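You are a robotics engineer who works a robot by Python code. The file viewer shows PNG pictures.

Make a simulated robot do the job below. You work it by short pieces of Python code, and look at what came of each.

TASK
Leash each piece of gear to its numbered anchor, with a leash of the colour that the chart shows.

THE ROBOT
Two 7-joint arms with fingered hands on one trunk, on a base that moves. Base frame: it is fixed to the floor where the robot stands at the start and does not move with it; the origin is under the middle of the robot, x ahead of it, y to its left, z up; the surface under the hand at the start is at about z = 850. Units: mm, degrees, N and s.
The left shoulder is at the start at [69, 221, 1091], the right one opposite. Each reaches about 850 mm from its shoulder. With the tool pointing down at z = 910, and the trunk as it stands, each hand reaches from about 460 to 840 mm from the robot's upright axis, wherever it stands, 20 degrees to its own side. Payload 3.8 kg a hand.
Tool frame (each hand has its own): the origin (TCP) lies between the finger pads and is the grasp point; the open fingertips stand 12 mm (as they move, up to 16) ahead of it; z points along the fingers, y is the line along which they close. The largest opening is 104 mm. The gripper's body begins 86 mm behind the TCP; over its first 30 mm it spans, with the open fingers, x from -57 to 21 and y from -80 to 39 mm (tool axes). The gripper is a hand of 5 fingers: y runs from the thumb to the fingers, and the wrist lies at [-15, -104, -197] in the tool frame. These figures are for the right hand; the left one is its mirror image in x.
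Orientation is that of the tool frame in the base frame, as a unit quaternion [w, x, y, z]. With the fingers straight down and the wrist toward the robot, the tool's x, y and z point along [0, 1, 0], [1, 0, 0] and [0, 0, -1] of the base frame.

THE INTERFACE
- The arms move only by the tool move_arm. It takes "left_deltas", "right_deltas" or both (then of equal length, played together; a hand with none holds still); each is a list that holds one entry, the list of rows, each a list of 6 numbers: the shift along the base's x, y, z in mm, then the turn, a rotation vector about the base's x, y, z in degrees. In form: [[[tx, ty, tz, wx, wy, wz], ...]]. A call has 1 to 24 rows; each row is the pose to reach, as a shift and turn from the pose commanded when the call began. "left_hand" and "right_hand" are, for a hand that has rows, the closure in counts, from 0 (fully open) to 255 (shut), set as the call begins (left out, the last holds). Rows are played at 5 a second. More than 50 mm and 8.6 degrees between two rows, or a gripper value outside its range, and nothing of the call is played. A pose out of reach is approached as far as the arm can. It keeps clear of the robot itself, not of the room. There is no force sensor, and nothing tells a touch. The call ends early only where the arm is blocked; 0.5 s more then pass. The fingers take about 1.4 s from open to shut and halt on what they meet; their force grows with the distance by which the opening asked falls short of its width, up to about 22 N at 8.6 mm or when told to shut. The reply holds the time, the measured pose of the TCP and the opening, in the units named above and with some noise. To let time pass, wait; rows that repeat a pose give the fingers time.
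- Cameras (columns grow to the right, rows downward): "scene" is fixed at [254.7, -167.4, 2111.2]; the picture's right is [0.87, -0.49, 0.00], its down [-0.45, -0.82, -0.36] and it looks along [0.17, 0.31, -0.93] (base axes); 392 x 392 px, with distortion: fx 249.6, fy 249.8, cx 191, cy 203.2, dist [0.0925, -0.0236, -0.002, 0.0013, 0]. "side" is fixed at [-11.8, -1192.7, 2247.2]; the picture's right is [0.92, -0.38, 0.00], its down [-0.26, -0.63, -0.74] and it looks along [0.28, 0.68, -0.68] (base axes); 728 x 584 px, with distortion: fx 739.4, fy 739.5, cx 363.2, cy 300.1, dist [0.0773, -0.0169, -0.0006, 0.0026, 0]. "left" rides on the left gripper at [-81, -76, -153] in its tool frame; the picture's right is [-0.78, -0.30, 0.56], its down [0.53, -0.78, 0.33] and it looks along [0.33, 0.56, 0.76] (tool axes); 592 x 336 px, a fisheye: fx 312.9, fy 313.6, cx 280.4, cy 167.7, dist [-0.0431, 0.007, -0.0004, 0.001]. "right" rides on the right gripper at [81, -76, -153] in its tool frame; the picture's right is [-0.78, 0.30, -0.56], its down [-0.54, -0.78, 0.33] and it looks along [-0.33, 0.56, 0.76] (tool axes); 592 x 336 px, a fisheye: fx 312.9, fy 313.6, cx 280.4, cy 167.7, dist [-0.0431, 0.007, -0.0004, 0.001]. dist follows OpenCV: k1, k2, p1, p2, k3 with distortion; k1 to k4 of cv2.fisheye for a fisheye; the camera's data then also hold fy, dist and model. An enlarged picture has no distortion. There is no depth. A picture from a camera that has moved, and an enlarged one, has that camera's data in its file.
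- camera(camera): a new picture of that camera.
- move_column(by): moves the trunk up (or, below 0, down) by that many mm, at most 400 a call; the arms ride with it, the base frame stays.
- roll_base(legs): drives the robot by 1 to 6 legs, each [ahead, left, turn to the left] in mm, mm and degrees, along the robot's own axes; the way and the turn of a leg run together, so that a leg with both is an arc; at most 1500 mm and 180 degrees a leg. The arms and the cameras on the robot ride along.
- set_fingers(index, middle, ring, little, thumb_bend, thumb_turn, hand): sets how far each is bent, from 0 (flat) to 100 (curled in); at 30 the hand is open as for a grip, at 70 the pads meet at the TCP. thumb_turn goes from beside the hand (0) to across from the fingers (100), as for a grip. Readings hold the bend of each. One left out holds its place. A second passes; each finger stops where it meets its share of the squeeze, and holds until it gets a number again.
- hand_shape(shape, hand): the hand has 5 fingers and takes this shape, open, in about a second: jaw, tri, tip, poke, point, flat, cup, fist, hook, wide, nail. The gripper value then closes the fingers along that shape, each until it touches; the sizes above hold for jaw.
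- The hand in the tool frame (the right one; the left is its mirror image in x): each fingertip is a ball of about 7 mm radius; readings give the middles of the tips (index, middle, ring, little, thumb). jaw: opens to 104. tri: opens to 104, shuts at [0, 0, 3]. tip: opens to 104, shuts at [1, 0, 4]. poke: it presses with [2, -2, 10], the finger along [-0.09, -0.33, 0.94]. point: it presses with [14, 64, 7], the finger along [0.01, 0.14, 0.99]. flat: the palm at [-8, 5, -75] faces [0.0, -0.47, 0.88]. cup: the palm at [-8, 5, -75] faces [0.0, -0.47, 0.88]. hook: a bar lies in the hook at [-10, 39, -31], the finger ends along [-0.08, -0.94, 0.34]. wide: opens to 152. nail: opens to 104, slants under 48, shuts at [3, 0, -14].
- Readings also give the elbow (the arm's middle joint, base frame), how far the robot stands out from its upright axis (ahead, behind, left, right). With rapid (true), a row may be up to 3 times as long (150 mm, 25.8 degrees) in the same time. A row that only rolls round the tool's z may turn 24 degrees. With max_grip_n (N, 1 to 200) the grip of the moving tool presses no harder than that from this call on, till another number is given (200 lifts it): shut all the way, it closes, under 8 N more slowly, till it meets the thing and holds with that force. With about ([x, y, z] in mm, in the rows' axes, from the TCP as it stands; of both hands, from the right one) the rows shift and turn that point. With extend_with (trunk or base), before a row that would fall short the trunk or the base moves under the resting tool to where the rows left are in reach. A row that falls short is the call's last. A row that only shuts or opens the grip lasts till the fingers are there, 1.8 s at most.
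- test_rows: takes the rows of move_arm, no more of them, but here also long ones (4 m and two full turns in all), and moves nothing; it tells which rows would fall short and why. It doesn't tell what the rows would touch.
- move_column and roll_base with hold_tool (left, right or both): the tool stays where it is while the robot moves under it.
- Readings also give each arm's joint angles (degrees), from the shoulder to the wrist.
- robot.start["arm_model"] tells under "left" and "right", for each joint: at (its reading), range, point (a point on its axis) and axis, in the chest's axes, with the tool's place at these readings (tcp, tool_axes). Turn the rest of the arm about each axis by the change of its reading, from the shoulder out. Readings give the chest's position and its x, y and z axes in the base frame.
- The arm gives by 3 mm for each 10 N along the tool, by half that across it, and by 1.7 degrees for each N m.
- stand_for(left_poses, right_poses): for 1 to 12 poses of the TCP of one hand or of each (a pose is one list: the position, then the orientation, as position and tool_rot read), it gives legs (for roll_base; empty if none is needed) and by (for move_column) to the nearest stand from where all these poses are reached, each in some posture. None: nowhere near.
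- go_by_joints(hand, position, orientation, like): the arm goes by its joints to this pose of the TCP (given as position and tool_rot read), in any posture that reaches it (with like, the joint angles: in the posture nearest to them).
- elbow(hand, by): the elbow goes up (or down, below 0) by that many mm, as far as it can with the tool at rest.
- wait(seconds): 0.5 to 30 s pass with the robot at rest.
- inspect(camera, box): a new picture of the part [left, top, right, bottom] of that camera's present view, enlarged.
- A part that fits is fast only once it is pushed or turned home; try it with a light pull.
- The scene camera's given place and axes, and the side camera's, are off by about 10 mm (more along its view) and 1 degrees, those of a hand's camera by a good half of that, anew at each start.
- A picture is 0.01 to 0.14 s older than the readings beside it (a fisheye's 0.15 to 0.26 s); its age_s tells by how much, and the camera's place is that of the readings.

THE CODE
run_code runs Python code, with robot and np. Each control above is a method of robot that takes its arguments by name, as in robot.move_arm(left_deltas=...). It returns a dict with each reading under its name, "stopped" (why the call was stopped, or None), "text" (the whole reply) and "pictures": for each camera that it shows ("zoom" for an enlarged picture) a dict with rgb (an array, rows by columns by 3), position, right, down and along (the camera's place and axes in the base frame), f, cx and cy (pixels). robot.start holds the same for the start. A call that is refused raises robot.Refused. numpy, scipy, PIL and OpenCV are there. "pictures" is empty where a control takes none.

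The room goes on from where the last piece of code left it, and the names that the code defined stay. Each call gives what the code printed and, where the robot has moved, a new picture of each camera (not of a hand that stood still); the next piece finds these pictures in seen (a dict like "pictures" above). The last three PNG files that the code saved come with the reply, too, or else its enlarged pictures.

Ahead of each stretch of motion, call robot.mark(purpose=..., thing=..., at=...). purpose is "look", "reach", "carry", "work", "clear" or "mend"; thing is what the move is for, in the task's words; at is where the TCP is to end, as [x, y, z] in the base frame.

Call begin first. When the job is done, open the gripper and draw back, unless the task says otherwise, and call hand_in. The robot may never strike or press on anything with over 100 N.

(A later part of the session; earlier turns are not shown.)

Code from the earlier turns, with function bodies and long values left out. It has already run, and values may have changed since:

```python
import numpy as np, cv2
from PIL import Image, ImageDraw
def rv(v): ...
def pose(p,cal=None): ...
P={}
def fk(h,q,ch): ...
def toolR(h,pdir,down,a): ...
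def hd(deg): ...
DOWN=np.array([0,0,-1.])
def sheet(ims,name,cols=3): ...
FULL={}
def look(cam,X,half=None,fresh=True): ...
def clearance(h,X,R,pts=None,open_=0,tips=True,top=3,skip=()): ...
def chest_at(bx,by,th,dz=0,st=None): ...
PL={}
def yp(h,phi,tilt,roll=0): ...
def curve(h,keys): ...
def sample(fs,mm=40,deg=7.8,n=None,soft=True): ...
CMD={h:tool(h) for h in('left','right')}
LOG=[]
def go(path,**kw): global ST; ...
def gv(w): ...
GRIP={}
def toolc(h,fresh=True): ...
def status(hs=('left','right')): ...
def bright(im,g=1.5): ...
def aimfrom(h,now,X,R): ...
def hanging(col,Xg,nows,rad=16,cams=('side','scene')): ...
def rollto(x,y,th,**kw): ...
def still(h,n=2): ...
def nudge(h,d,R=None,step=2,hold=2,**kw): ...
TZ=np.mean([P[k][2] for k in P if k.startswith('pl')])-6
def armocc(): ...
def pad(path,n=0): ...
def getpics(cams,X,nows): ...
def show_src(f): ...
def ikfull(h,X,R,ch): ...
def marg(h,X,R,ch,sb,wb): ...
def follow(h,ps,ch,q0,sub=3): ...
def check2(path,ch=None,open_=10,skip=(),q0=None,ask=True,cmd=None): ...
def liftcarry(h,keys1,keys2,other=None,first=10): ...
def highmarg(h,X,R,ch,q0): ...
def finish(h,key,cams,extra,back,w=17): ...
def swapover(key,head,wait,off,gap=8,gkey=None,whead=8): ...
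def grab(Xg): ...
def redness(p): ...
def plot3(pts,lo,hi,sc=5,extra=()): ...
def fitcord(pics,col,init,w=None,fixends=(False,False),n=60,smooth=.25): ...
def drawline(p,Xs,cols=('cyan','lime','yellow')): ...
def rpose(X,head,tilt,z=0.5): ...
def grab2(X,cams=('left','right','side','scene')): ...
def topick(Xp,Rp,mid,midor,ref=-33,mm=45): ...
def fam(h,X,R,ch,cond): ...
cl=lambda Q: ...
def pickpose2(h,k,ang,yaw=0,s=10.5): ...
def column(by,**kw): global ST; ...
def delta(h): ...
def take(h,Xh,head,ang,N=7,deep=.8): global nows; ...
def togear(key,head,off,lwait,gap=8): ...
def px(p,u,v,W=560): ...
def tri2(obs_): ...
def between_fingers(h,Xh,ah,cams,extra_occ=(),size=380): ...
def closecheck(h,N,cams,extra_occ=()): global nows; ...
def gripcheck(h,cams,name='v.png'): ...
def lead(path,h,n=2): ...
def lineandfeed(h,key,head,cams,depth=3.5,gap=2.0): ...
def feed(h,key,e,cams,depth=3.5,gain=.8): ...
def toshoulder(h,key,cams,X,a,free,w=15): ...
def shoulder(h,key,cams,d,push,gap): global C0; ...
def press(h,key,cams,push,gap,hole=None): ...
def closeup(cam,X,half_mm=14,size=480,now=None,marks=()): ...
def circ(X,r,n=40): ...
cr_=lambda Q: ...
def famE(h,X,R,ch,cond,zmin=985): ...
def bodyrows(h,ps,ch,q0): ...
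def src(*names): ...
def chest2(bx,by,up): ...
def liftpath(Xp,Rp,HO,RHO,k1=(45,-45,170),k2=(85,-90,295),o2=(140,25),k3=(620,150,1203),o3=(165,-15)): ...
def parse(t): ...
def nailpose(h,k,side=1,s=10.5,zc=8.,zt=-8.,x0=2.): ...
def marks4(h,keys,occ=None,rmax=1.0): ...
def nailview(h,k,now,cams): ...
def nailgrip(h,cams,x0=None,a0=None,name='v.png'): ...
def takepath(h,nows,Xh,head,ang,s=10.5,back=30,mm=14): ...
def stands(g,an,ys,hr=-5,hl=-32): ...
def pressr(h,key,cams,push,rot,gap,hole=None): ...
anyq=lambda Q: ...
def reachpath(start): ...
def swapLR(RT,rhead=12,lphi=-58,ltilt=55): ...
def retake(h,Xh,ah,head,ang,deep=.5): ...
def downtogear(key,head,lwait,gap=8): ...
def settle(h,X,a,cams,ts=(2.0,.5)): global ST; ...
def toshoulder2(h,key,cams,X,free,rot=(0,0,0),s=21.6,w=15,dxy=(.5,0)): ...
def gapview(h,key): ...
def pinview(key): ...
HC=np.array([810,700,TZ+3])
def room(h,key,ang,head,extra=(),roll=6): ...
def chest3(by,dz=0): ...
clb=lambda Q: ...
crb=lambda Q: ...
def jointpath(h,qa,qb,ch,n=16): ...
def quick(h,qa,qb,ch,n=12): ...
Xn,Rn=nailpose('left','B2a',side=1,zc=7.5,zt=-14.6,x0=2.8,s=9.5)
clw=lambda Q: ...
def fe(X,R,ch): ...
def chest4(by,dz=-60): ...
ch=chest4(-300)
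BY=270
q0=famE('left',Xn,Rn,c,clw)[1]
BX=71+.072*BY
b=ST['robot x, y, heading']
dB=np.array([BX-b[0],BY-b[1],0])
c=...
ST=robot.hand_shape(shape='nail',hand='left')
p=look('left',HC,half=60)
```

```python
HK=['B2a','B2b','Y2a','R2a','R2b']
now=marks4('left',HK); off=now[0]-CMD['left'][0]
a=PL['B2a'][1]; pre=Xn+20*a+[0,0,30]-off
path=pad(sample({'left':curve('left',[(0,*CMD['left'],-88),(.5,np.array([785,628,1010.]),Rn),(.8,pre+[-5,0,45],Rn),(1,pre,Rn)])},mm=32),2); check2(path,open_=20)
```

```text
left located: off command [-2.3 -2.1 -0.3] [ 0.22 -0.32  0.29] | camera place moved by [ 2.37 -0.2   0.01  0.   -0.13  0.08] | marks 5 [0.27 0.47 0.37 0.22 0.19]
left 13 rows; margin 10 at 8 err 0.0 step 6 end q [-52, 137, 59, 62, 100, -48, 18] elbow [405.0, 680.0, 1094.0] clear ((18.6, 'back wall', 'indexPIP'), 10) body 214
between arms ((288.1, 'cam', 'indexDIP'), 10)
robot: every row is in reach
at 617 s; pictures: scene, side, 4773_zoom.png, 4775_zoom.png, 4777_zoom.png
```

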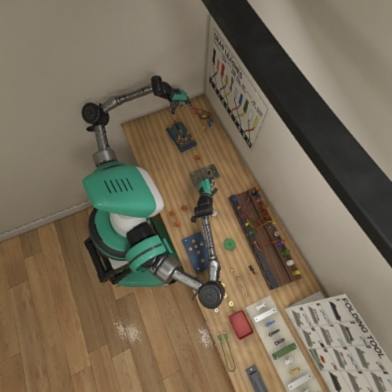

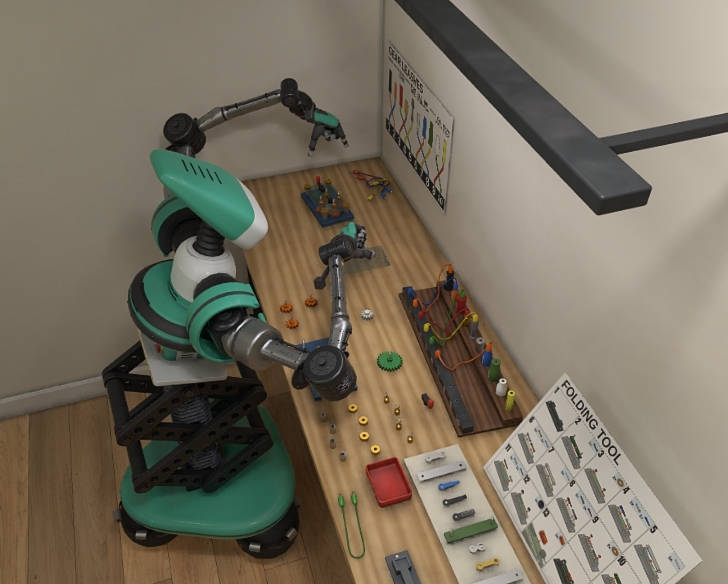

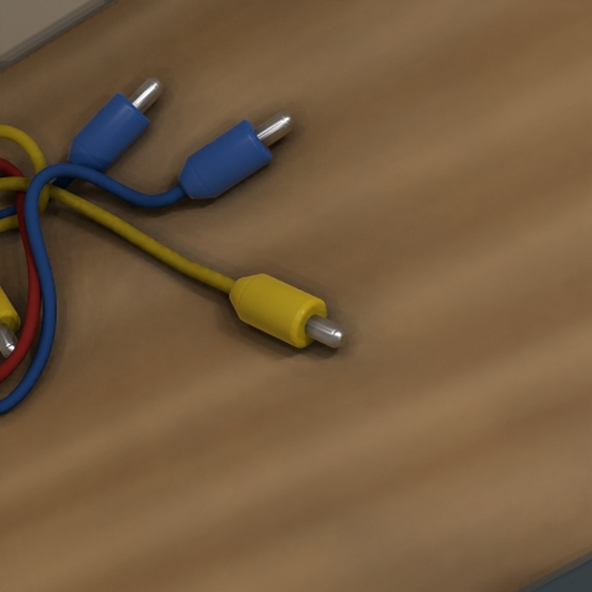

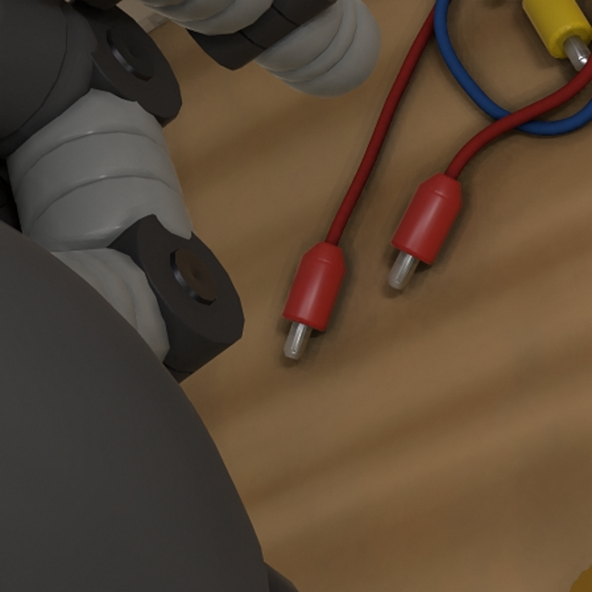

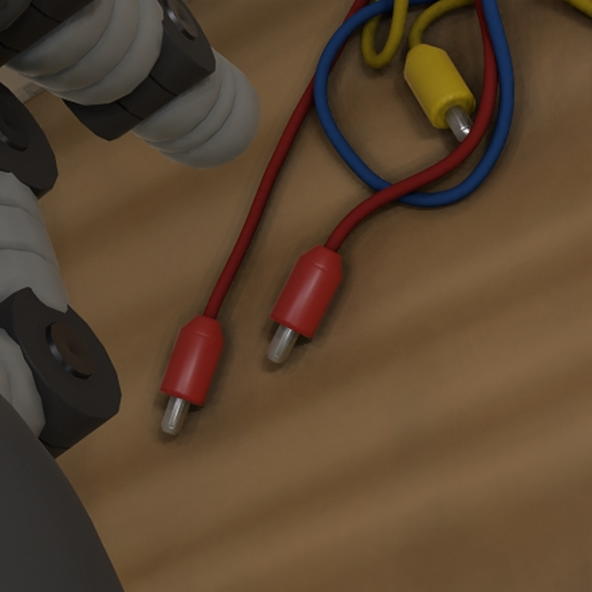

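```python
go(path,left_hand=gv(24),max_grip_n=5)
now=marks4('left',HK); nailview('left','B2a',now,['left','side','scene']); status(['left'])
```

```text
left located: off command [-2.4 -1.5 -0.5] [0.26 0.11 0.37] | camera place moved by [ 0.78 -0.33  1.6  -0.01  0.02  0.03] | marks 4 [0.55 0.45 0.11 0.23]
[[-2.5, 18.6, -14.2], [-2.9, -20.4, -15.0]] 25.2 height [36.8 37.7] along [ -9.5 -10.2] across [-18.5  20.5]
left cmd [834.9 618.  872.1] read off [-1.8 -2.1 -0.2] [ 0.1 -0.1  0.3] cam off [-3.2 -1.2 -2.1] [0.3 0.1 0.3] w 25.2 q [-46, 139, 49, 63, 107, -44, 18] elbow [403, 673, 1109]
at 620 s; pictures: scene, left, side, v.png
```

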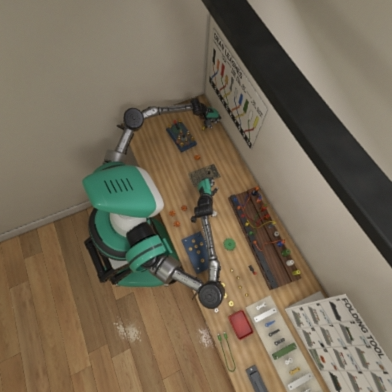

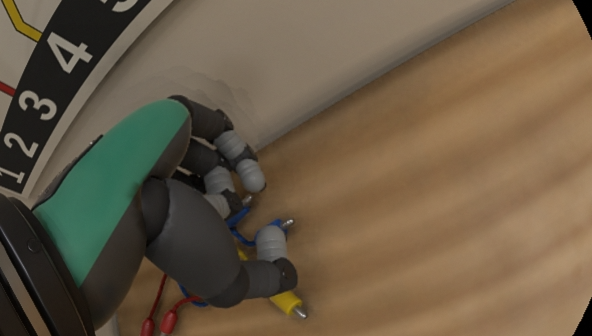

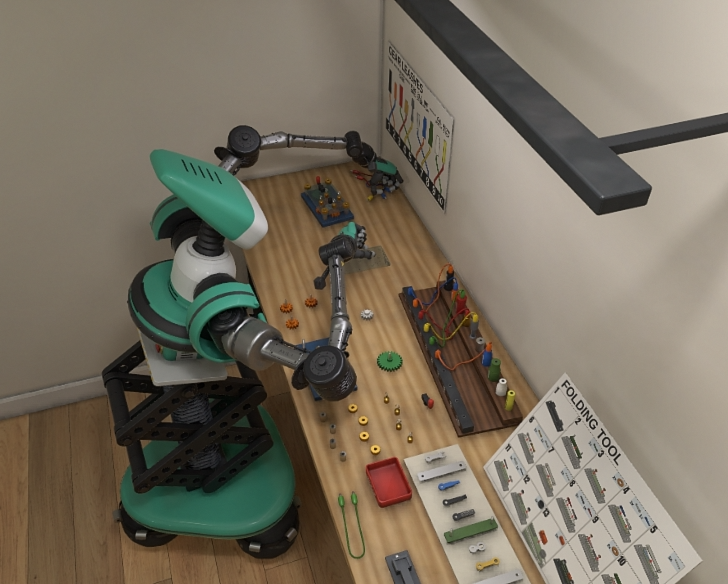

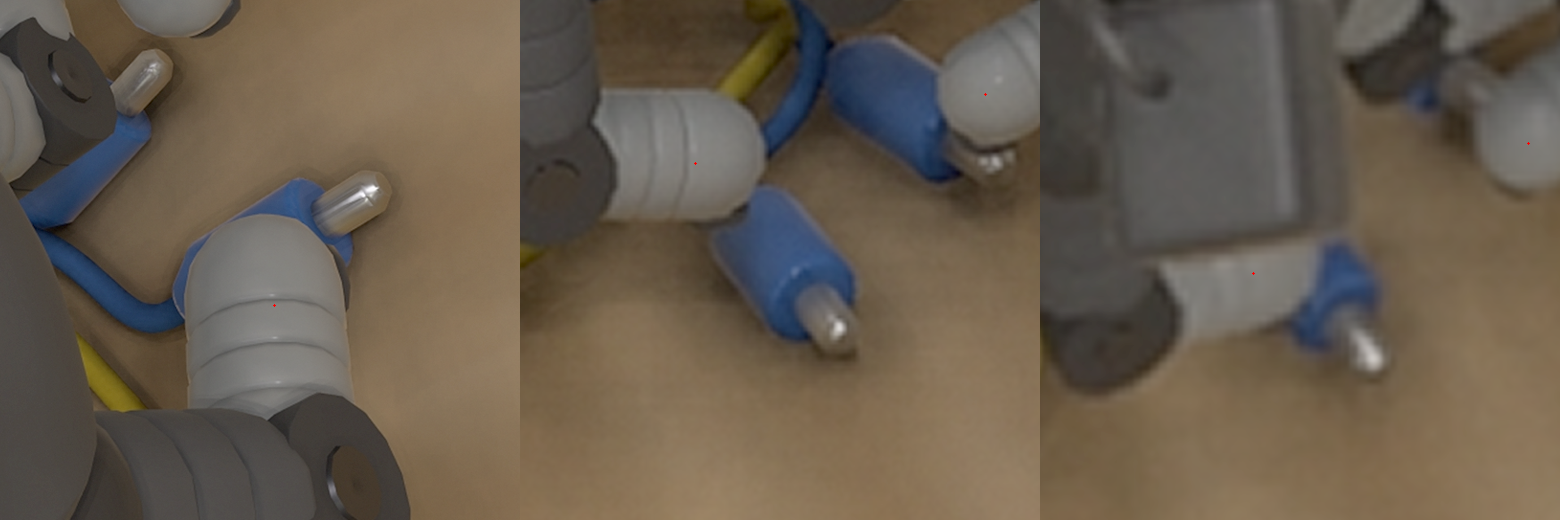

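```python
Xc,Rc=aimfrom('left',now,Xn+[.8,0,.7]-a*1.0,Rn)
f=curve('left',[(0,*CMD['left'],-90),(.5,Xc+21*a+[0,0,3],Rc),(.62,Xc+18*a,Rc),(1,Xc,Rc)])
go(pad(sample({'left':f},mm=7),2))
now=marks4('left',['B2a','R2a','R2b']); nailview('left','B2a',now,['left','side','scene']); status(['left'])
```

```text
left located: off command [-3.1  0.5 -0.7] [ 0.14 -0.3   0.22] | camera place moved by [ 0.18  0.58  0.23 -0.07 -0.02 -0.04] | marks 3 [0.26 0.12 0.12]
[[-2.5, 18.6, -14.2], [-1.5, -20.0, -15.2]] 25.2 height [7.7 8.5] along [12.8 13.9] across [-18.6  20. ]
left cmd [835.8 638.4 843. ] read off [-2.7 -0.9  0.2] [ 0.2 -0.3  0.3] cam off [-3.3 -0.  -1. ] [ 0.2 -0.3  0.3] w 25.2 q [-50, 137, 50, 62, 108, -41, 15] elbow [401, 684, 1096]
at 622 s; pictures: scene, left, side, v.png
```

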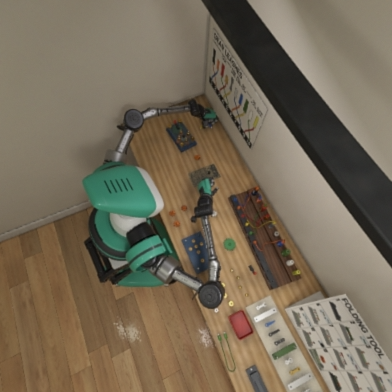

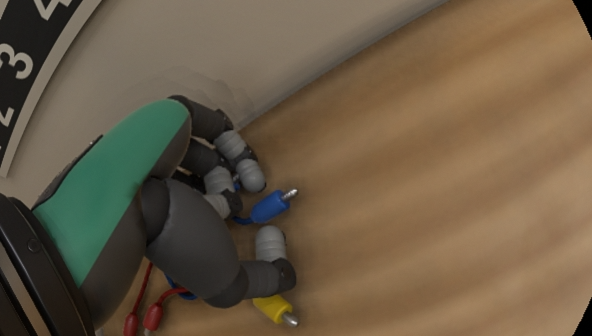

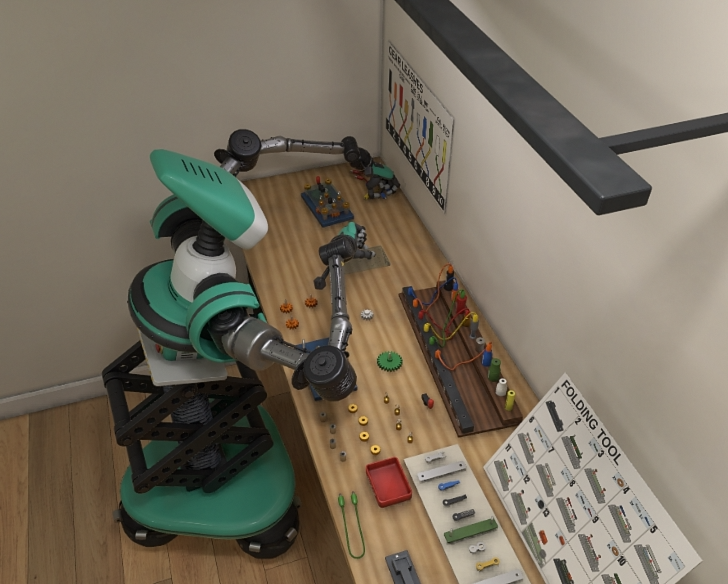

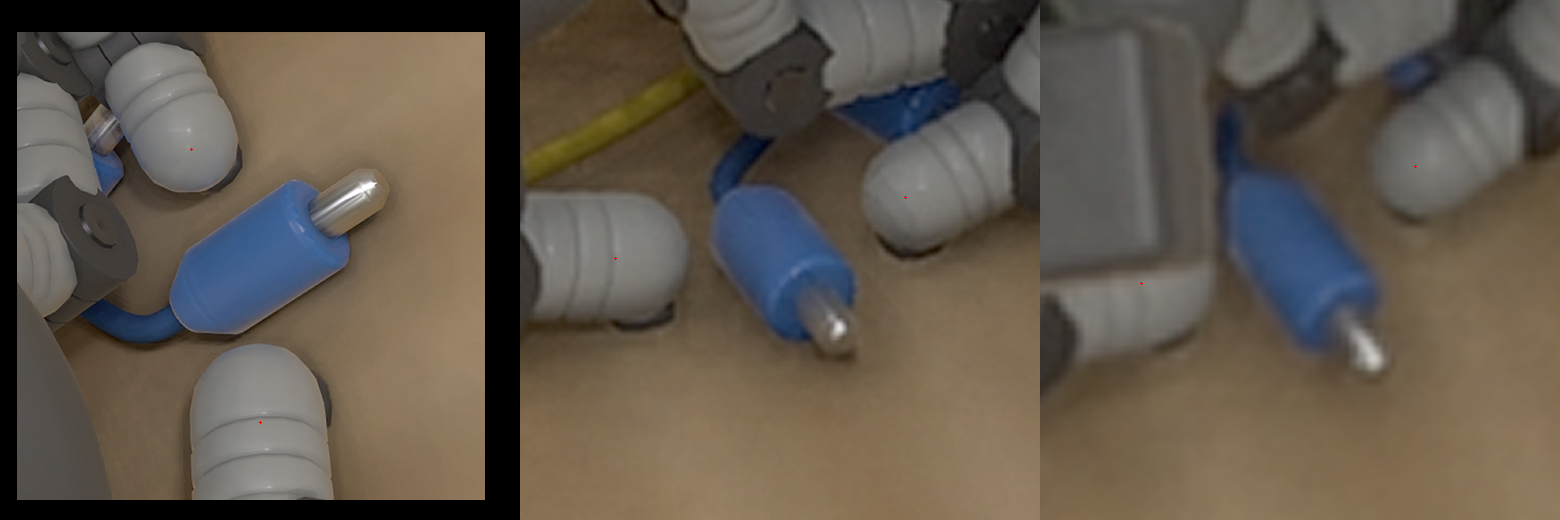

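```python
nudge('left',a*3.8+[.8,0,-.9],hold=1,step=3)
now=marks4('left',['B2a','R2a','R2b']); nailview('left','B2a',now,['left'])
tw=now[0]+np.array(ST['left_fingertips'])[[0,4]]@now[1].T; al=((PL['B2a'][0]-tw)@a).mean()
if 7<al<11.8 and tw[:,2].mean()-TZ<8.8:
    go({'left':still('left',1)},left_hand=255,max_grip_n=6); print(ST['left_fingertips'][::4],ST['left_grip_width'])
    robot.mark(purpose='carry',thing='blue leash, out of the heap',at=[740,560,1165])
    X0,R0=CMD['left']; go({'left':[(X0+[-z*.15,0,z],R0) for z in(4,12,20,28)]})
    GRIP['left']=(np.array([-2.8-al,-1,-13.5]),np.array([-1.,0,0])); nailgrip('left',['left','side'])
```

```text
left located: off command [-2.9  1.1  0.4] [ 0.08 -0.38  0.22] | camera place moved by [-0.42  1.73  0.15 -0.1  -0.03  0.03] | marks 3 [0.48 0.08 0.1 ]
[[-2.5, 18.6, -14.2], [-1.5, -20.0, -15.2]] 25.2 height [8.  8.7] along [ 9.6 10.7] across [-19.6  19. ]
[[-2.4, 12.9, -14.0], [-3.7, -14.9, -15.1]] 15.9
nail grip: s 7.5 axis off the tips [-0.2  2.2  1.7] dir [-1.   -0.06 -0.02] [36, 24] 0.57 apart 21.0
at 625 s; pictures: scene, left, side, v.png
```

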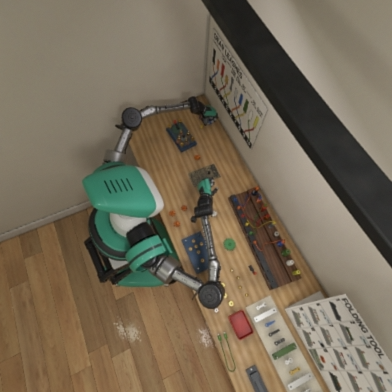

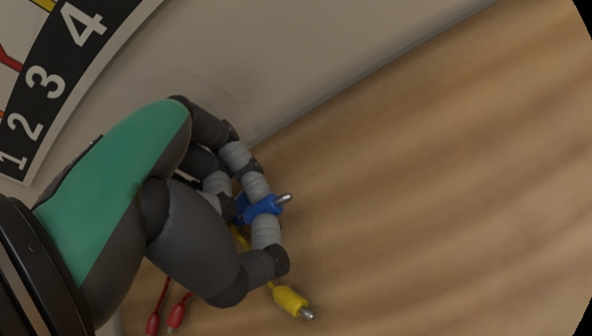

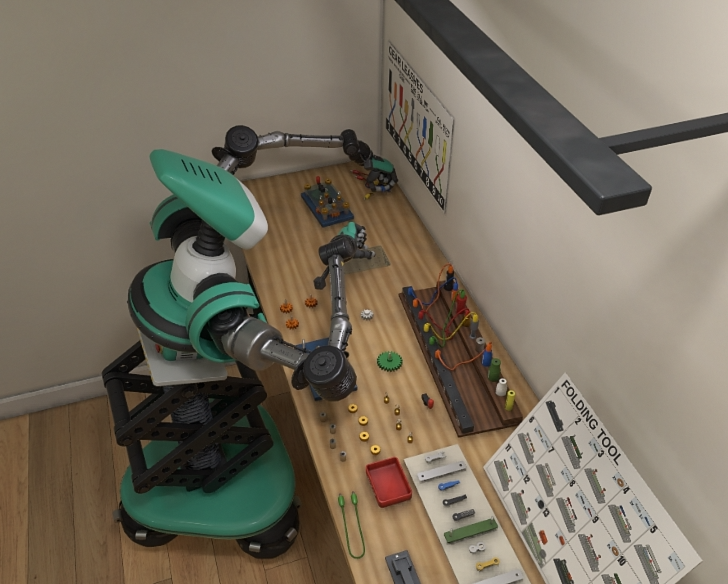

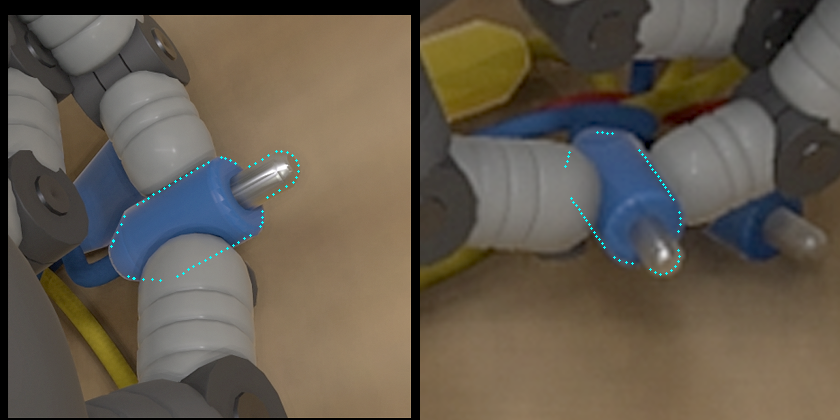

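```python
X0,R0=CMD['left']
path=pad(sample({'left':curve('left',[(0,X0,R0,-90),(.4,X0+[-14,8,50],(-94,-5)),(1,np.array([790,665,1000.]),(-108,-16))])},mm=18),1); check2(path,open_=10)
go(path)
def heapview(name='a.png',c=(815,690,900),cams=(('side',48),('scene',33),('left',110))):
    ims=[]
    for cam,hf in cams:
        p=look(cam,np.array(c,float),half=hf)
        if p is not None: ims.append(bright(Image.fromarray(p['rgb']).resize((620,620),Image.BICUBIC),1.2))
    sheet(ims,name,3)
heapview(); print(ST['left_fingertips'][::4],ST['left_joint angles'])
```

```text
left 10 rows; margin 10 at 0 err 0.0 step 4 end q [-37, 129, 62, 69, 98, -61, -7] elbow [359.0, 710.0, 1132.0] clear ((27.3, 'back wall', 'indexPIP'), 0) body 224
between arms ((293.6, 'cam', 'ringPIP'), 4)
robot: every row is in reach
[[-3.6, 8.7, -13.3], [-1.8, -13.8, -14.6]] [-30.2, 131.2, 51.3, 70.1, 104.8, -56.9, -7.1]
at 629 s; pictures: scene, left, side, a.png
```

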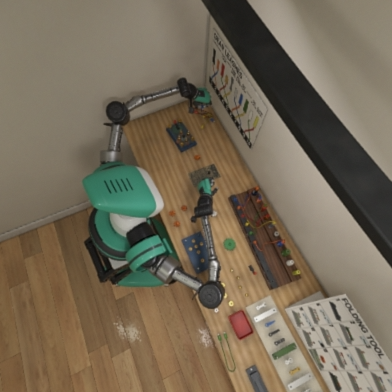

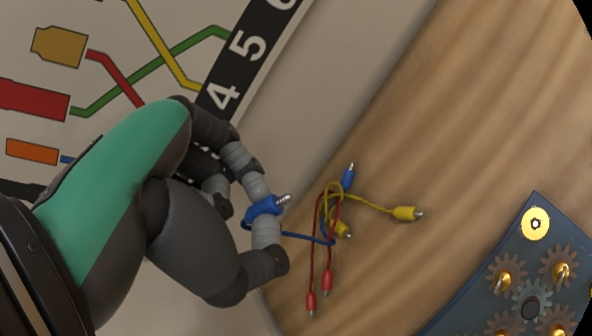

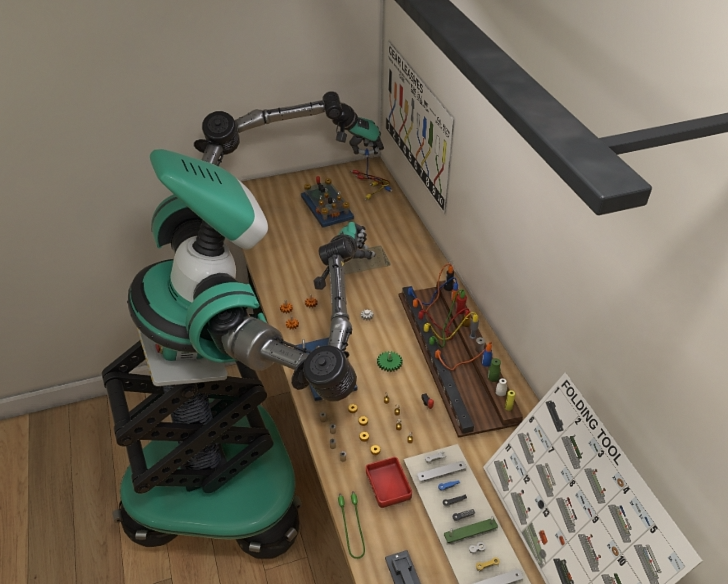

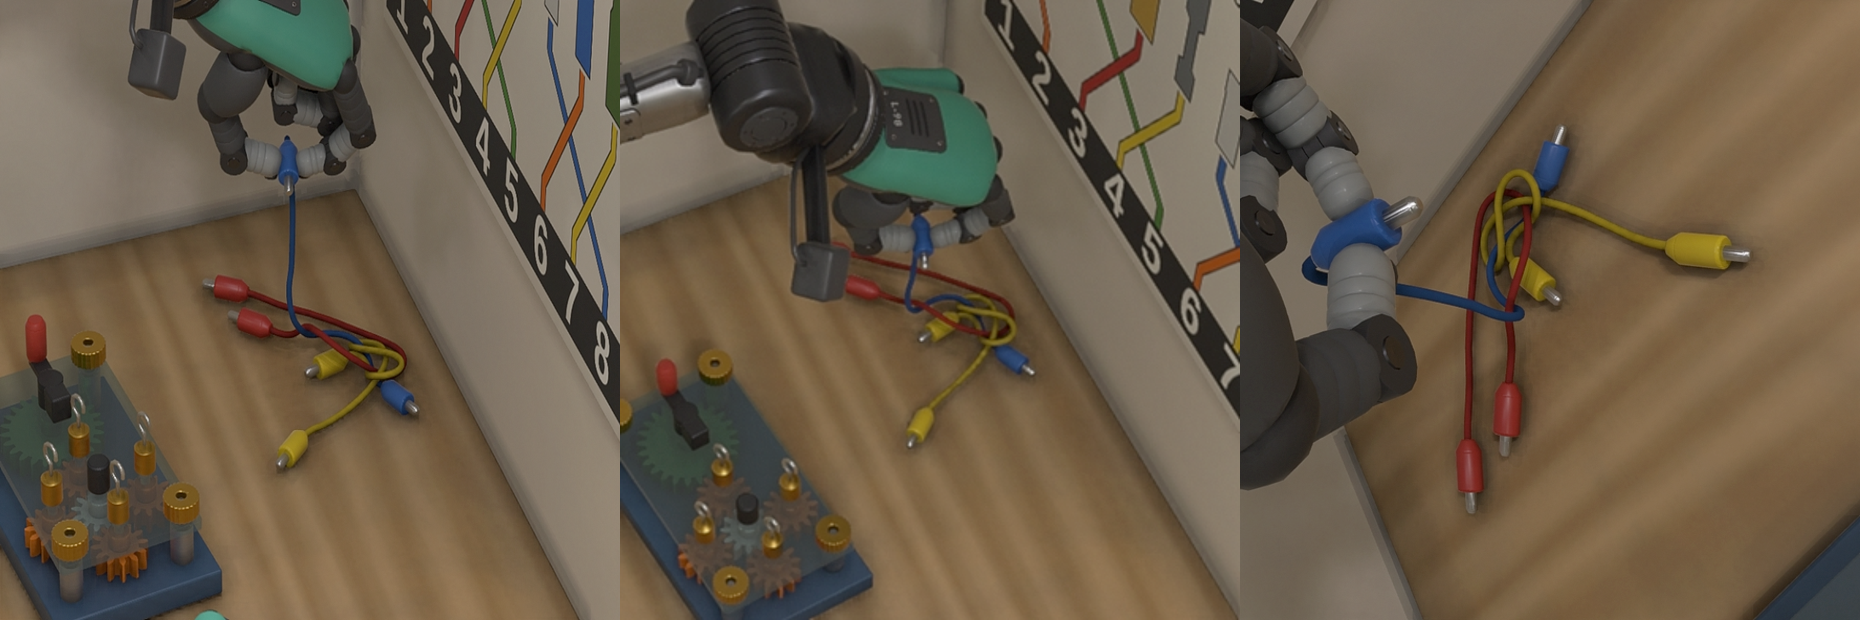

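```python
X0,R0=CMD['left']
path=pad(sample({'left':curve('left',[(0,X0,R0,-108),(1,np.array([778,668,1110.]),(-122,-28))])},mm=14),1); check2(path,open_=10)
go(path); heapview(c=(810,690,930),cams=(('side',56),('scene',38),('left',120))); print(ST['left_fingertips'][::4],ST['left_joint angles'])
```

```text
left 10 rows; margin 15 at 8 err 0.0 step 3 end q [-28, 132, 63, 64, 102, -66, -28] elbow [345.0, 699.0, 1167.0] clear ((76.4, 'back wall', 'indexPIP'), 0) body 221
between arms ((306.6, 'cam', 'ringPIP'), 0)
robot: every row is in reach
[[-3.6, 8.7, -13.3], [-4.1, -12.7, -15.1]] [-23.3, 133.4, 56.2, 65.3, 107.0, -63.9, -27.6]
at 632 s; pictures: scene, left, side, a.png
```

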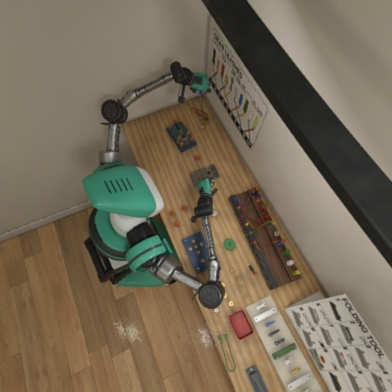

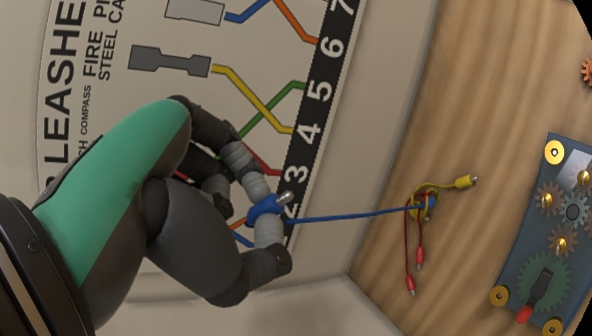

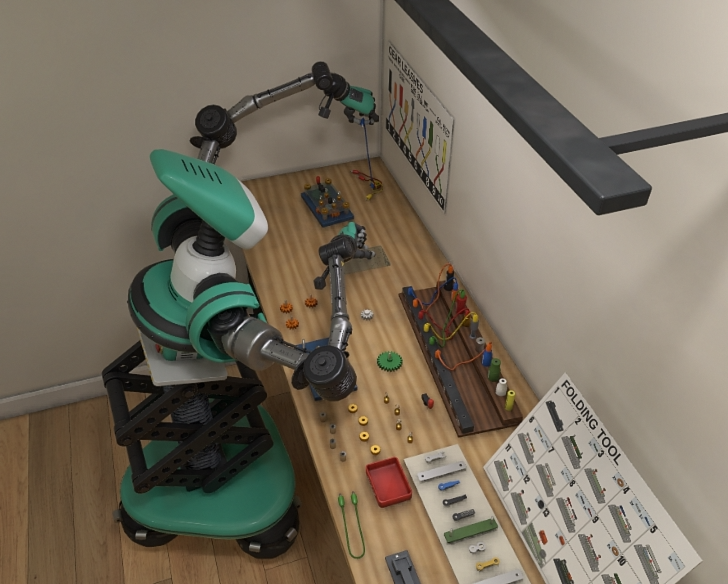

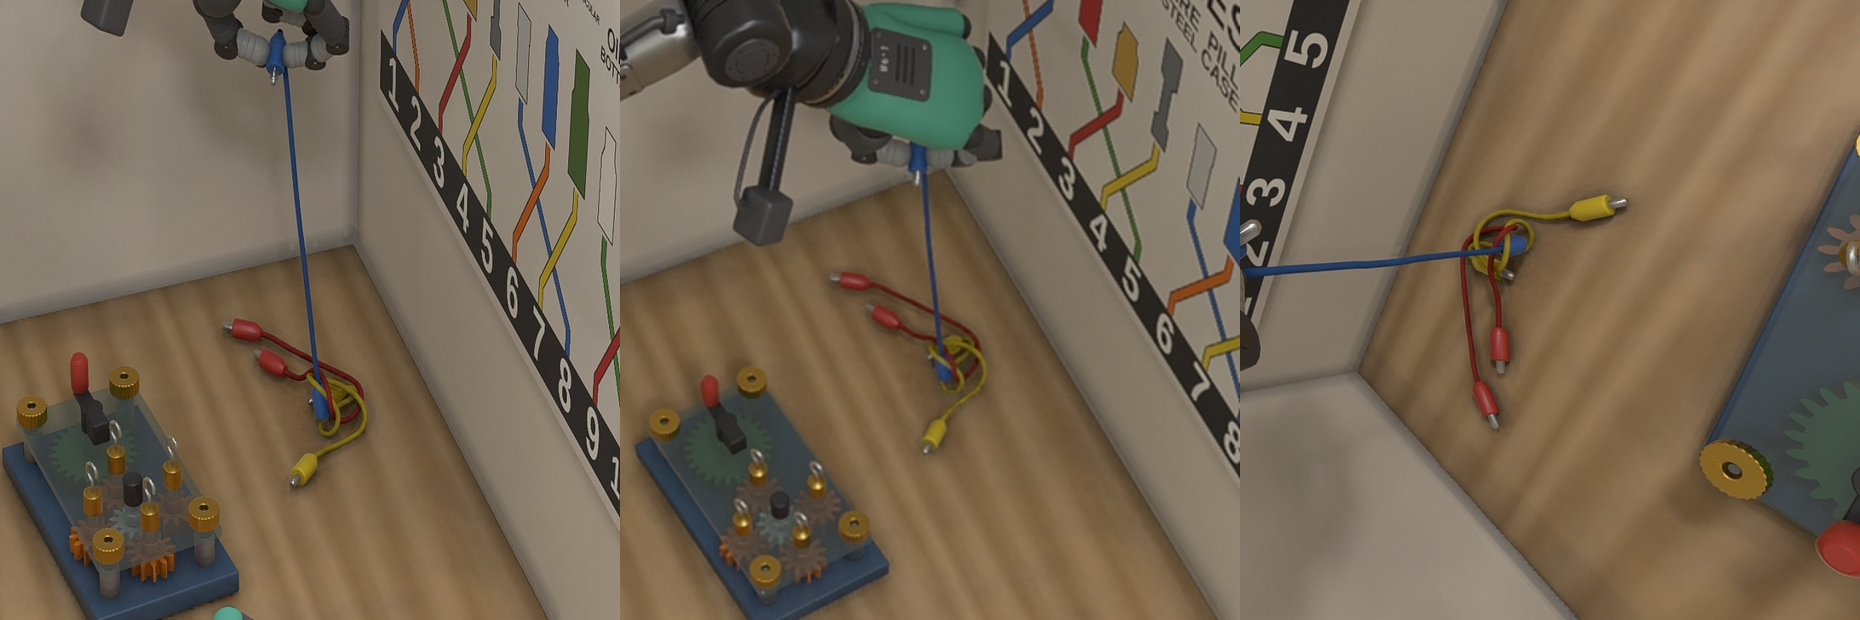

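```python
X0,R0=CMD['left']
path=pad(sample({'left':curve('left',[(0,X0,R0,-122),(1,np.array([776,666,1160.]),(-128,-33))])},mm=10),2); check2(path,open_=10,ask=False)
go(path); heapview(c=(810,690,885),cams=(('side',32),('scene',22),('left',50))); print(ST['left_fingertips'][::4],ST['left_joint angles'])
```

```text
left 9 rows; margin 13 at 6 err 0.0 step 2 end q [-27, 134, 69, 59, 103, -69, -37] elbow [348.0, 690.0, 1177.0] clear ((91.9, 'back wall', 'ringPIP'), 0) body 211
between arms ((335.5, 'cam', 'litMCP'), 0)
[[-3.6, 8.7, -13.3], [-2.5, -13.0, -14.9]] [-21.5, 135.1, 59.1, 60.9, 109.0, -66.2, -37.5]
at 636 s; pictures: scene, left, side, a.png
```

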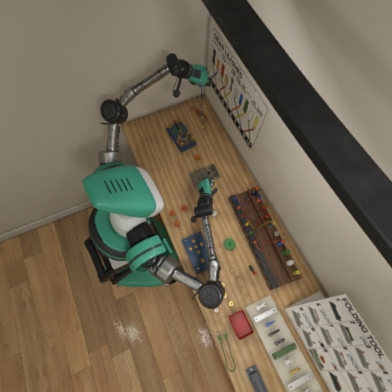

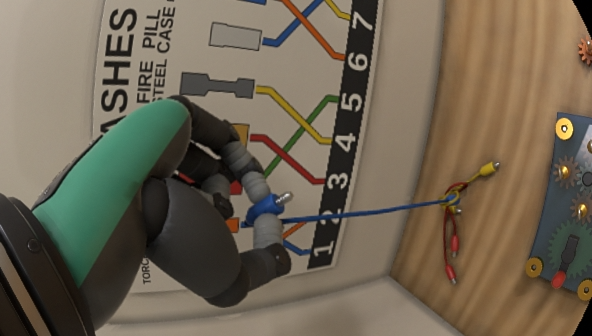

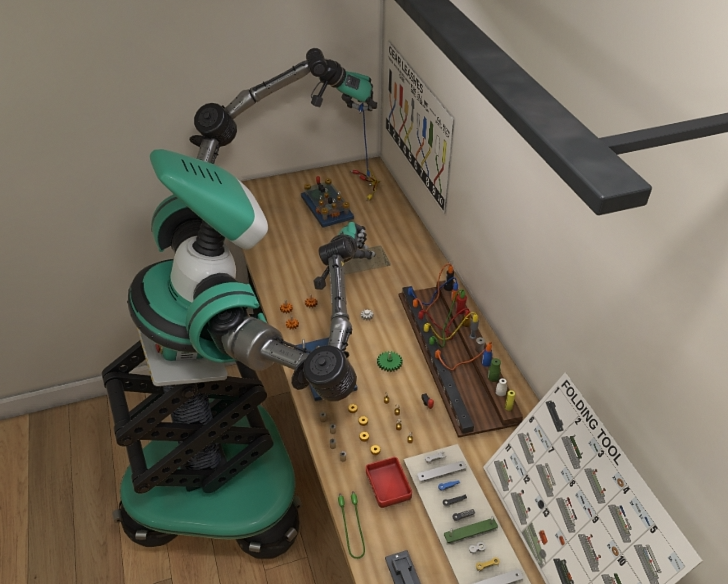

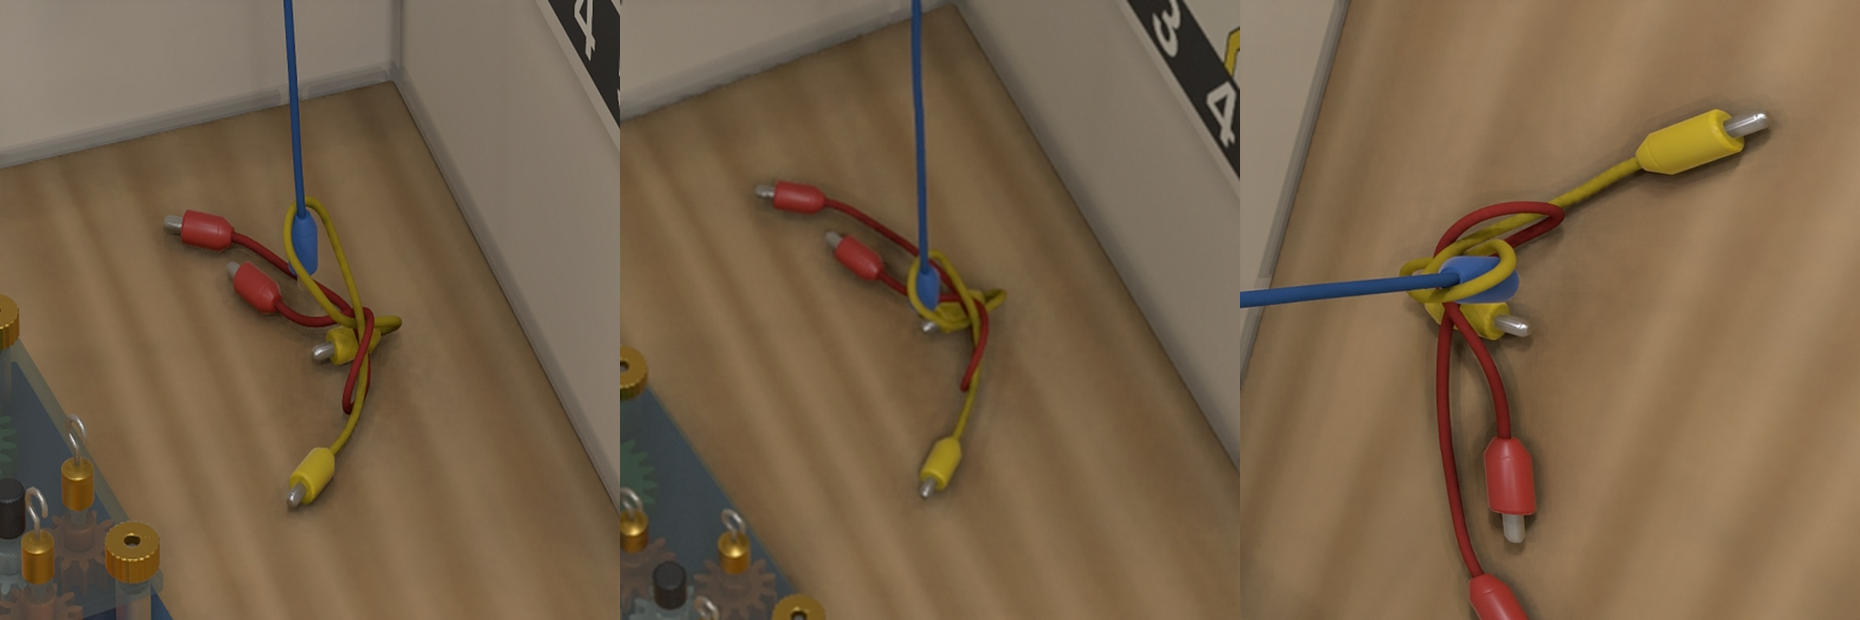

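```python
Xb,ab,pics=hanging('blue',np.array([785,680,900.]),{'left':toolc('left')},rad=28)
c=Xb+[8,5,-5]
ims=[closeup(cam,c,half_mm=48,size=640,marks=[(np.array([Xb+[0,0,21]+[d,0,0] for d in range(0,31,3)]),'white'),(np.array([Xb+[0,0,21]+[0,d,0] for d in range(0,31,3)]),'cyan')]) for cam in('side','scene','left')]
sheet(ims,'a.png',3); print(pose(FULL['left'])[0])
```

```text
hanging [799.5 676.4 919.3] [ 0.097  0.01  -0.995] score 0.62 ['side', 'scene', 'left'] [32, 32, 10] 0.5 [0.11 0.13 0.19 0.22 0.35]
[ 617.83119802  598.63002451 1236.68871114]
at 637 s; pictures: a.png
```

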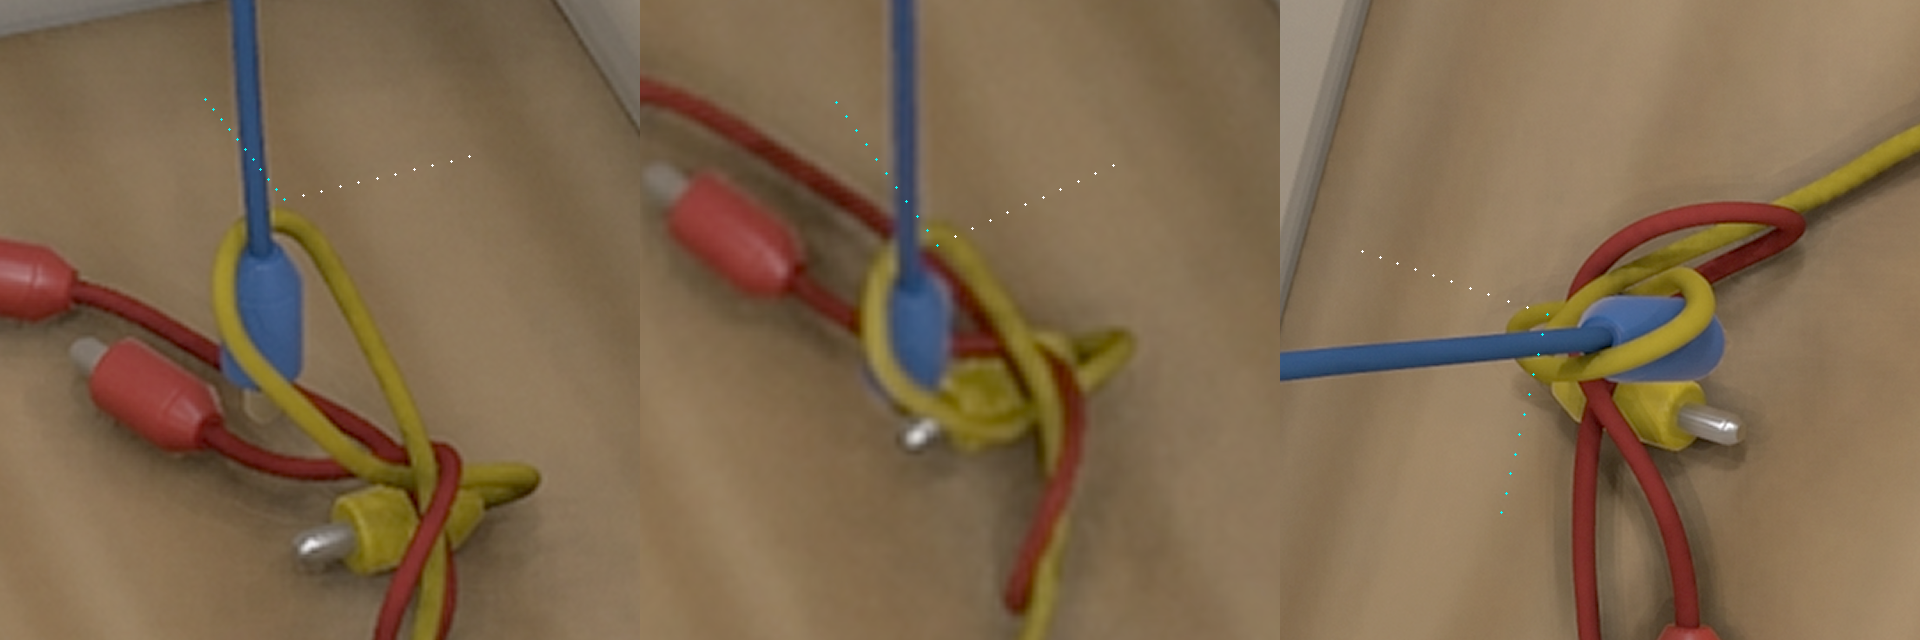

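```python
import inspect as _i
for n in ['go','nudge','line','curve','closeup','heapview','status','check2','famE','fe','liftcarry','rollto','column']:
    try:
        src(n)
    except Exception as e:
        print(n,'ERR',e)
status()
```

```text
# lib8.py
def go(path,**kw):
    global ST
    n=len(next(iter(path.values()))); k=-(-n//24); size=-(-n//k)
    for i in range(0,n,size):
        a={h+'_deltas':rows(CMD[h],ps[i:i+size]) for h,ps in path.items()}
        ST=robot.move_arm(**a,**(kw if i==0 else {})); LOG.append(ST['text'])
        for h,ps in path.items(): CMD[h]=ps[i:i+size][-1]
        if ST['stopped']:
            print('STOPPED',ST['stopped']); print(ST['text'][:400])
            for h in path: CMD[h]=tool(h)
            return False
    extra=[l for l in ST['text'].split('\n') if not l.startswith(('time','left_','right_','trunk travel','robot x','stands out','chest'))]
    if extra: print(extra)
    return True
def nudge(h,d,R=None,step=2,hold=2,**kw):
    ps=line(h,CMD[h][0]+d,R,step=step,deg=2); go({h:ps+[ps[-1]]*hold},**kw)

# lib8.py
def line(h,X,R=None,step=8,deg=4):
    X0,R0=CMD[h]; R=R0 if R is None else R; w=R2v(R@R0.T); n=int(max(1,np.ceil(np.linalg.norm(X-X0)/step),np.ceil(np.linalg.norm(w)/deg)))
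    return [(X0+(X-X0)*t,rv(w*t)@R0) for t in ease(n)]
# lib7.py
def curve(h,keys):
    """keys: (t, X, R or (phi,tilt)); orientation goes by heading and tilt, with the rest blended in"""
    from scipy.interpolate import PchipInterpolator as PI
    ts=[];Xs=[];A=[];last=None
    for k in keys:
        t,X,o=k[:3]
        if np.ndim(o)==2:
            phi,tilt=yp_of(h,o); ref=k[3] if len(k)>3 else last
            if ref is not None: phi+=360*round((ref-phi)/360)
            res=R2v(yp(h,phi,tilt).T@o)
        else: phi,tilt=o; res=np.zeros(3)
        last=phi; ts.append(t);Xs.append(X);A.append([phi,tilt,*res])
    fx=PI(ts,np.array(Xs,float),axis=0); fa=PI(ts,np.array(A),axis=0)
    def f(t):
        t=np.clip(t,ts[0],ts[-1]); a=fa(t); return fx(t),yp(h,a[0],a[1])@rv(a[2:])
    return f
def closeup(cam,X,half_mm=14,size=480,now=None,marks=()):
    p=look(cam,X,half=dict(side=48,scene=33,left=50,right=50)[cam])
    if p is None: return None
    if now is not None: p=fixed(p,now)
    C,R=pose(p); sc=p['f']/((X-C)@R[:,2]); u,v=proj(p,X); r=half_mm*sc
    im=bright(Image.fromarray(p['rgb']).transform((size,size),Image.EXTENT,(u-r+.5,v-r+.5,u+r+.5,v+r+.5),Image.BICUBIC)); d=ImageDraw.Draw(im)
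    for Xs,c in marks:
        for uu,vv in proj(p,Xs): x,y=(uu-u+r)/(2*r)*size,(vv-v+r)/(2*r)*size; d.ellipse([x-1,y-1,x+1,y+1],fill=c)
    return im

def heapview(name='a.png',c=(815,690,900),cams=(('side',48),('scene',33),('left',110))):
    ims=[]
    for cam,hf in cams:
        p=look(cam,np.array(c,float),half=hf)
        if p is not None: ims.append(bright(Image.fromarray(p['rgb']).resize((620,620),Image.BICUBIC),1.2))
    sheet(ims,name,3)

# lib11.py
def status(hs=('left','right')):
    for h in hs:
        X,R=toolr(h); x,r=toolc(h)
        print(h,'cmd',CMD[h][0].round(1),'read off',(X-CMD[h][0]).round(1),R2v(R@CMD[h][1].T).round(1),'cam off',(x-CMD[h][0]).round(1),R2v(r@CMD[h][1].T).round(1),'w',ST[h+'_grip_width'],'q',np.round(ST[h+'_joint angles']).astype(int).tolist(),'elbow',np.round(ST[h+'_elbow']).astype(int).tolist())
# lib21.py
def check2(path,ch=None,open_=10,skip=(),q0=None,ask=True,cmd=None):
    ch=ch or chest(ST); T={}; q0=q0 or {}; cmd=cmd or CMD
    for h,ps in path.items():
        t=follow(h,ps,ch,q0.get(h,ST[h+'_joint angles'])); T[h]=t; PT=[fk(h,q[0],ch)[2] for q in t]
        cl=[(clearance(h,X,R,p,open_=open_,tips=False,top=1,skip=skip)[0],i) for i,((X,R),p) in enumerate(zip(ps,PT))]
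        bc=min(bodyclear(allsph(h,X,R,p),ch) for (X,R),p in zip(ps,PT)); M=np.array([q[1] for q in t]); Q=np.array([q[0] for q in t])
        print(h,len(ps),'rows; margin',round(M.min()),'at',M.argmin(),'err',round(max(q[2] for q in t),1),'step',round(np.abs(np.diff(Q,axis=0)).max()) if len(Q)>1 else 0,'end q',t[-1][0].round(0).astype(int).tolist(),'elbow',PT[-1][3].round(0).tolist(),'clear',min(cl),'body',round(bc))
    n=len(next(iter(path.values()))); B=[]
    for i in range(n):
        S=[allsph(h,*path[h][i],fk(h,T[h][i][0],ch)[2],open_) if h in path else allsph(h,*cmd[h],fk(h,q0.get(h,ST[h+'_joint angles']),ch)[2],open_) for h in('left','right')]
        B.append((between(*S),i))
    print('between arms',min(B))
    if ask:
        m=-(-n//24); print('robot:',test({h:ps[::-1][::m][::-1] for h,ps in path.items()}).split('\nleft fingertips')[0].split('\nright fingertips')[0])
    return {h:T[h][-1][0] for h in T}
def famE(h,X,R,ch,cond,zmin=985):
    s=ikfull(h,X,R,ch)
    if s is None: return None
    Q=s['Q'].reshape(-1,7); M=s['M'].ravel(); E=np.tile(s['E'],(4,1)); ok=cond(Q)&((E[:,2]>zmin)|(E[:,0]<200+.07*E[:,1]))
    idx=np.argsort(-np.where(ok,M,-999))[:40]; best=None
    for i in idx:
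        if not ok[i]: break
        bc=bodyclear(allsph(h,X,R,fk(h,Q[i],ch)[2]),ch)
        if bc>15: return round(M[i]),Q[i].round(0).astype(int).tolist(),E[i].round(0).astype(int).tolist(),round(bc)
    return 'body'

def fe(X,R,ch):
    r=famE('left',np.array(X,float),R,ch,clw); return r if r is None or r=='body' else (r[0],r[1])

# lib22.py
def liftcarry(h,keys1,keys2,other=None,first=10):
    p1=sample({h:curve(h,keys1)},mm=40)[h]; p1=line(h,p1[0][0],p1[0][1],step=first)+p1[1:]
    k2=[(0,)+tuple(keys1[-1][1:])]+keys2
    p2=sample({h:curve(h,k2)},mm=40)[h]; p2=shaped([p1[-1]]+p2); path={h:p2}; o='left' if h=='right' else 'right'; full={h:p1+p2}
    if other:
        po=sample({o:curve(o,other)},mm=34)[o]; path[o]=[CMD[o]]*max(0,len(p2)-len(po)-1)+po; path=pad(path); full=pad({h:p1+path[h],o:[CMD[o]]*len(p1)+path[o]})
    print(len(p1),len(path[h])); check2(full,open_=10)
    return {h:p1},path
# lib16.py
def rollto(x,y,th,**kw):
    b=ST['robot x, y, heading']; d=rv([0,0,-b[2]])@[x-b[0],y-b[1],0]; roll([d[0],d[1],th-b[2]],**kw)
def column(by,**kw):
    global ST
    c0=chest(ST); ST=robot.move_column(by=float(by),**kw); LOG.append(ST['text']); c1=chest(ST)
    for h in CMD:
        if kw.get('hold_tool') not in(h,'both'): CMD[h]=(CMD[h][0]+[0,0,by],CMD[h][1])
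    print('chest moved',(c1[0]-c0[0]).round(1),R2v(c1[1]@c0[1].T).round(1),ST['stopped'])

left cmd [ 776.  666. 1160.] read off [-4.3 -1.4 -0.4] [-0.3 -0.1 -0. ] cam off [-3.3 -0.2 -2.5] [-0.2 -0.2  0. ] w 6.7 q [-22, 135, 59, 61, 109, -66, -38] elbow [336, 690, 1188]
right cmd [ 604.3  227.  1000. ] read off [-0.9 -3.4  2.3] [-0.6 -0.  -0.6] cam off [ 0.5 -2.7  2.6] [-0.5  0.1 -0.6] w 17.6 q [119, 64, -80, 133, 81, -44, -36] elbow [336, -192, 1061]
at 637 s; pictures: none, as the robot has not moved
```

```python
ims=[]
for cam,hf,c in (('side',40,(805,680,900)),('scene',30,(805,680,900)),('left',100,(805,680,900))):
    p=look(cam,np.array(c,float),half=hf)
    if p is not None: ims.append(bright(Image.fromarray(p['rgb']).resize((700,700),Image.BICUBIC),1.2))
sheet(ims,'a.png',3)
p=robot.camera(camera='left')['pictures']['left']; Image.fromarray(p['rgb']).resize((1184,672),Image.BICUBIC).save('b.png')
p=robot.camera(camera='side')['pictures']['side']; Image.fromarray(p['rgb']).resize((1456,1168),Image.BICUBIC).save('c.png')
```

```text
at 637 s; pictures: b.png, c.png
```

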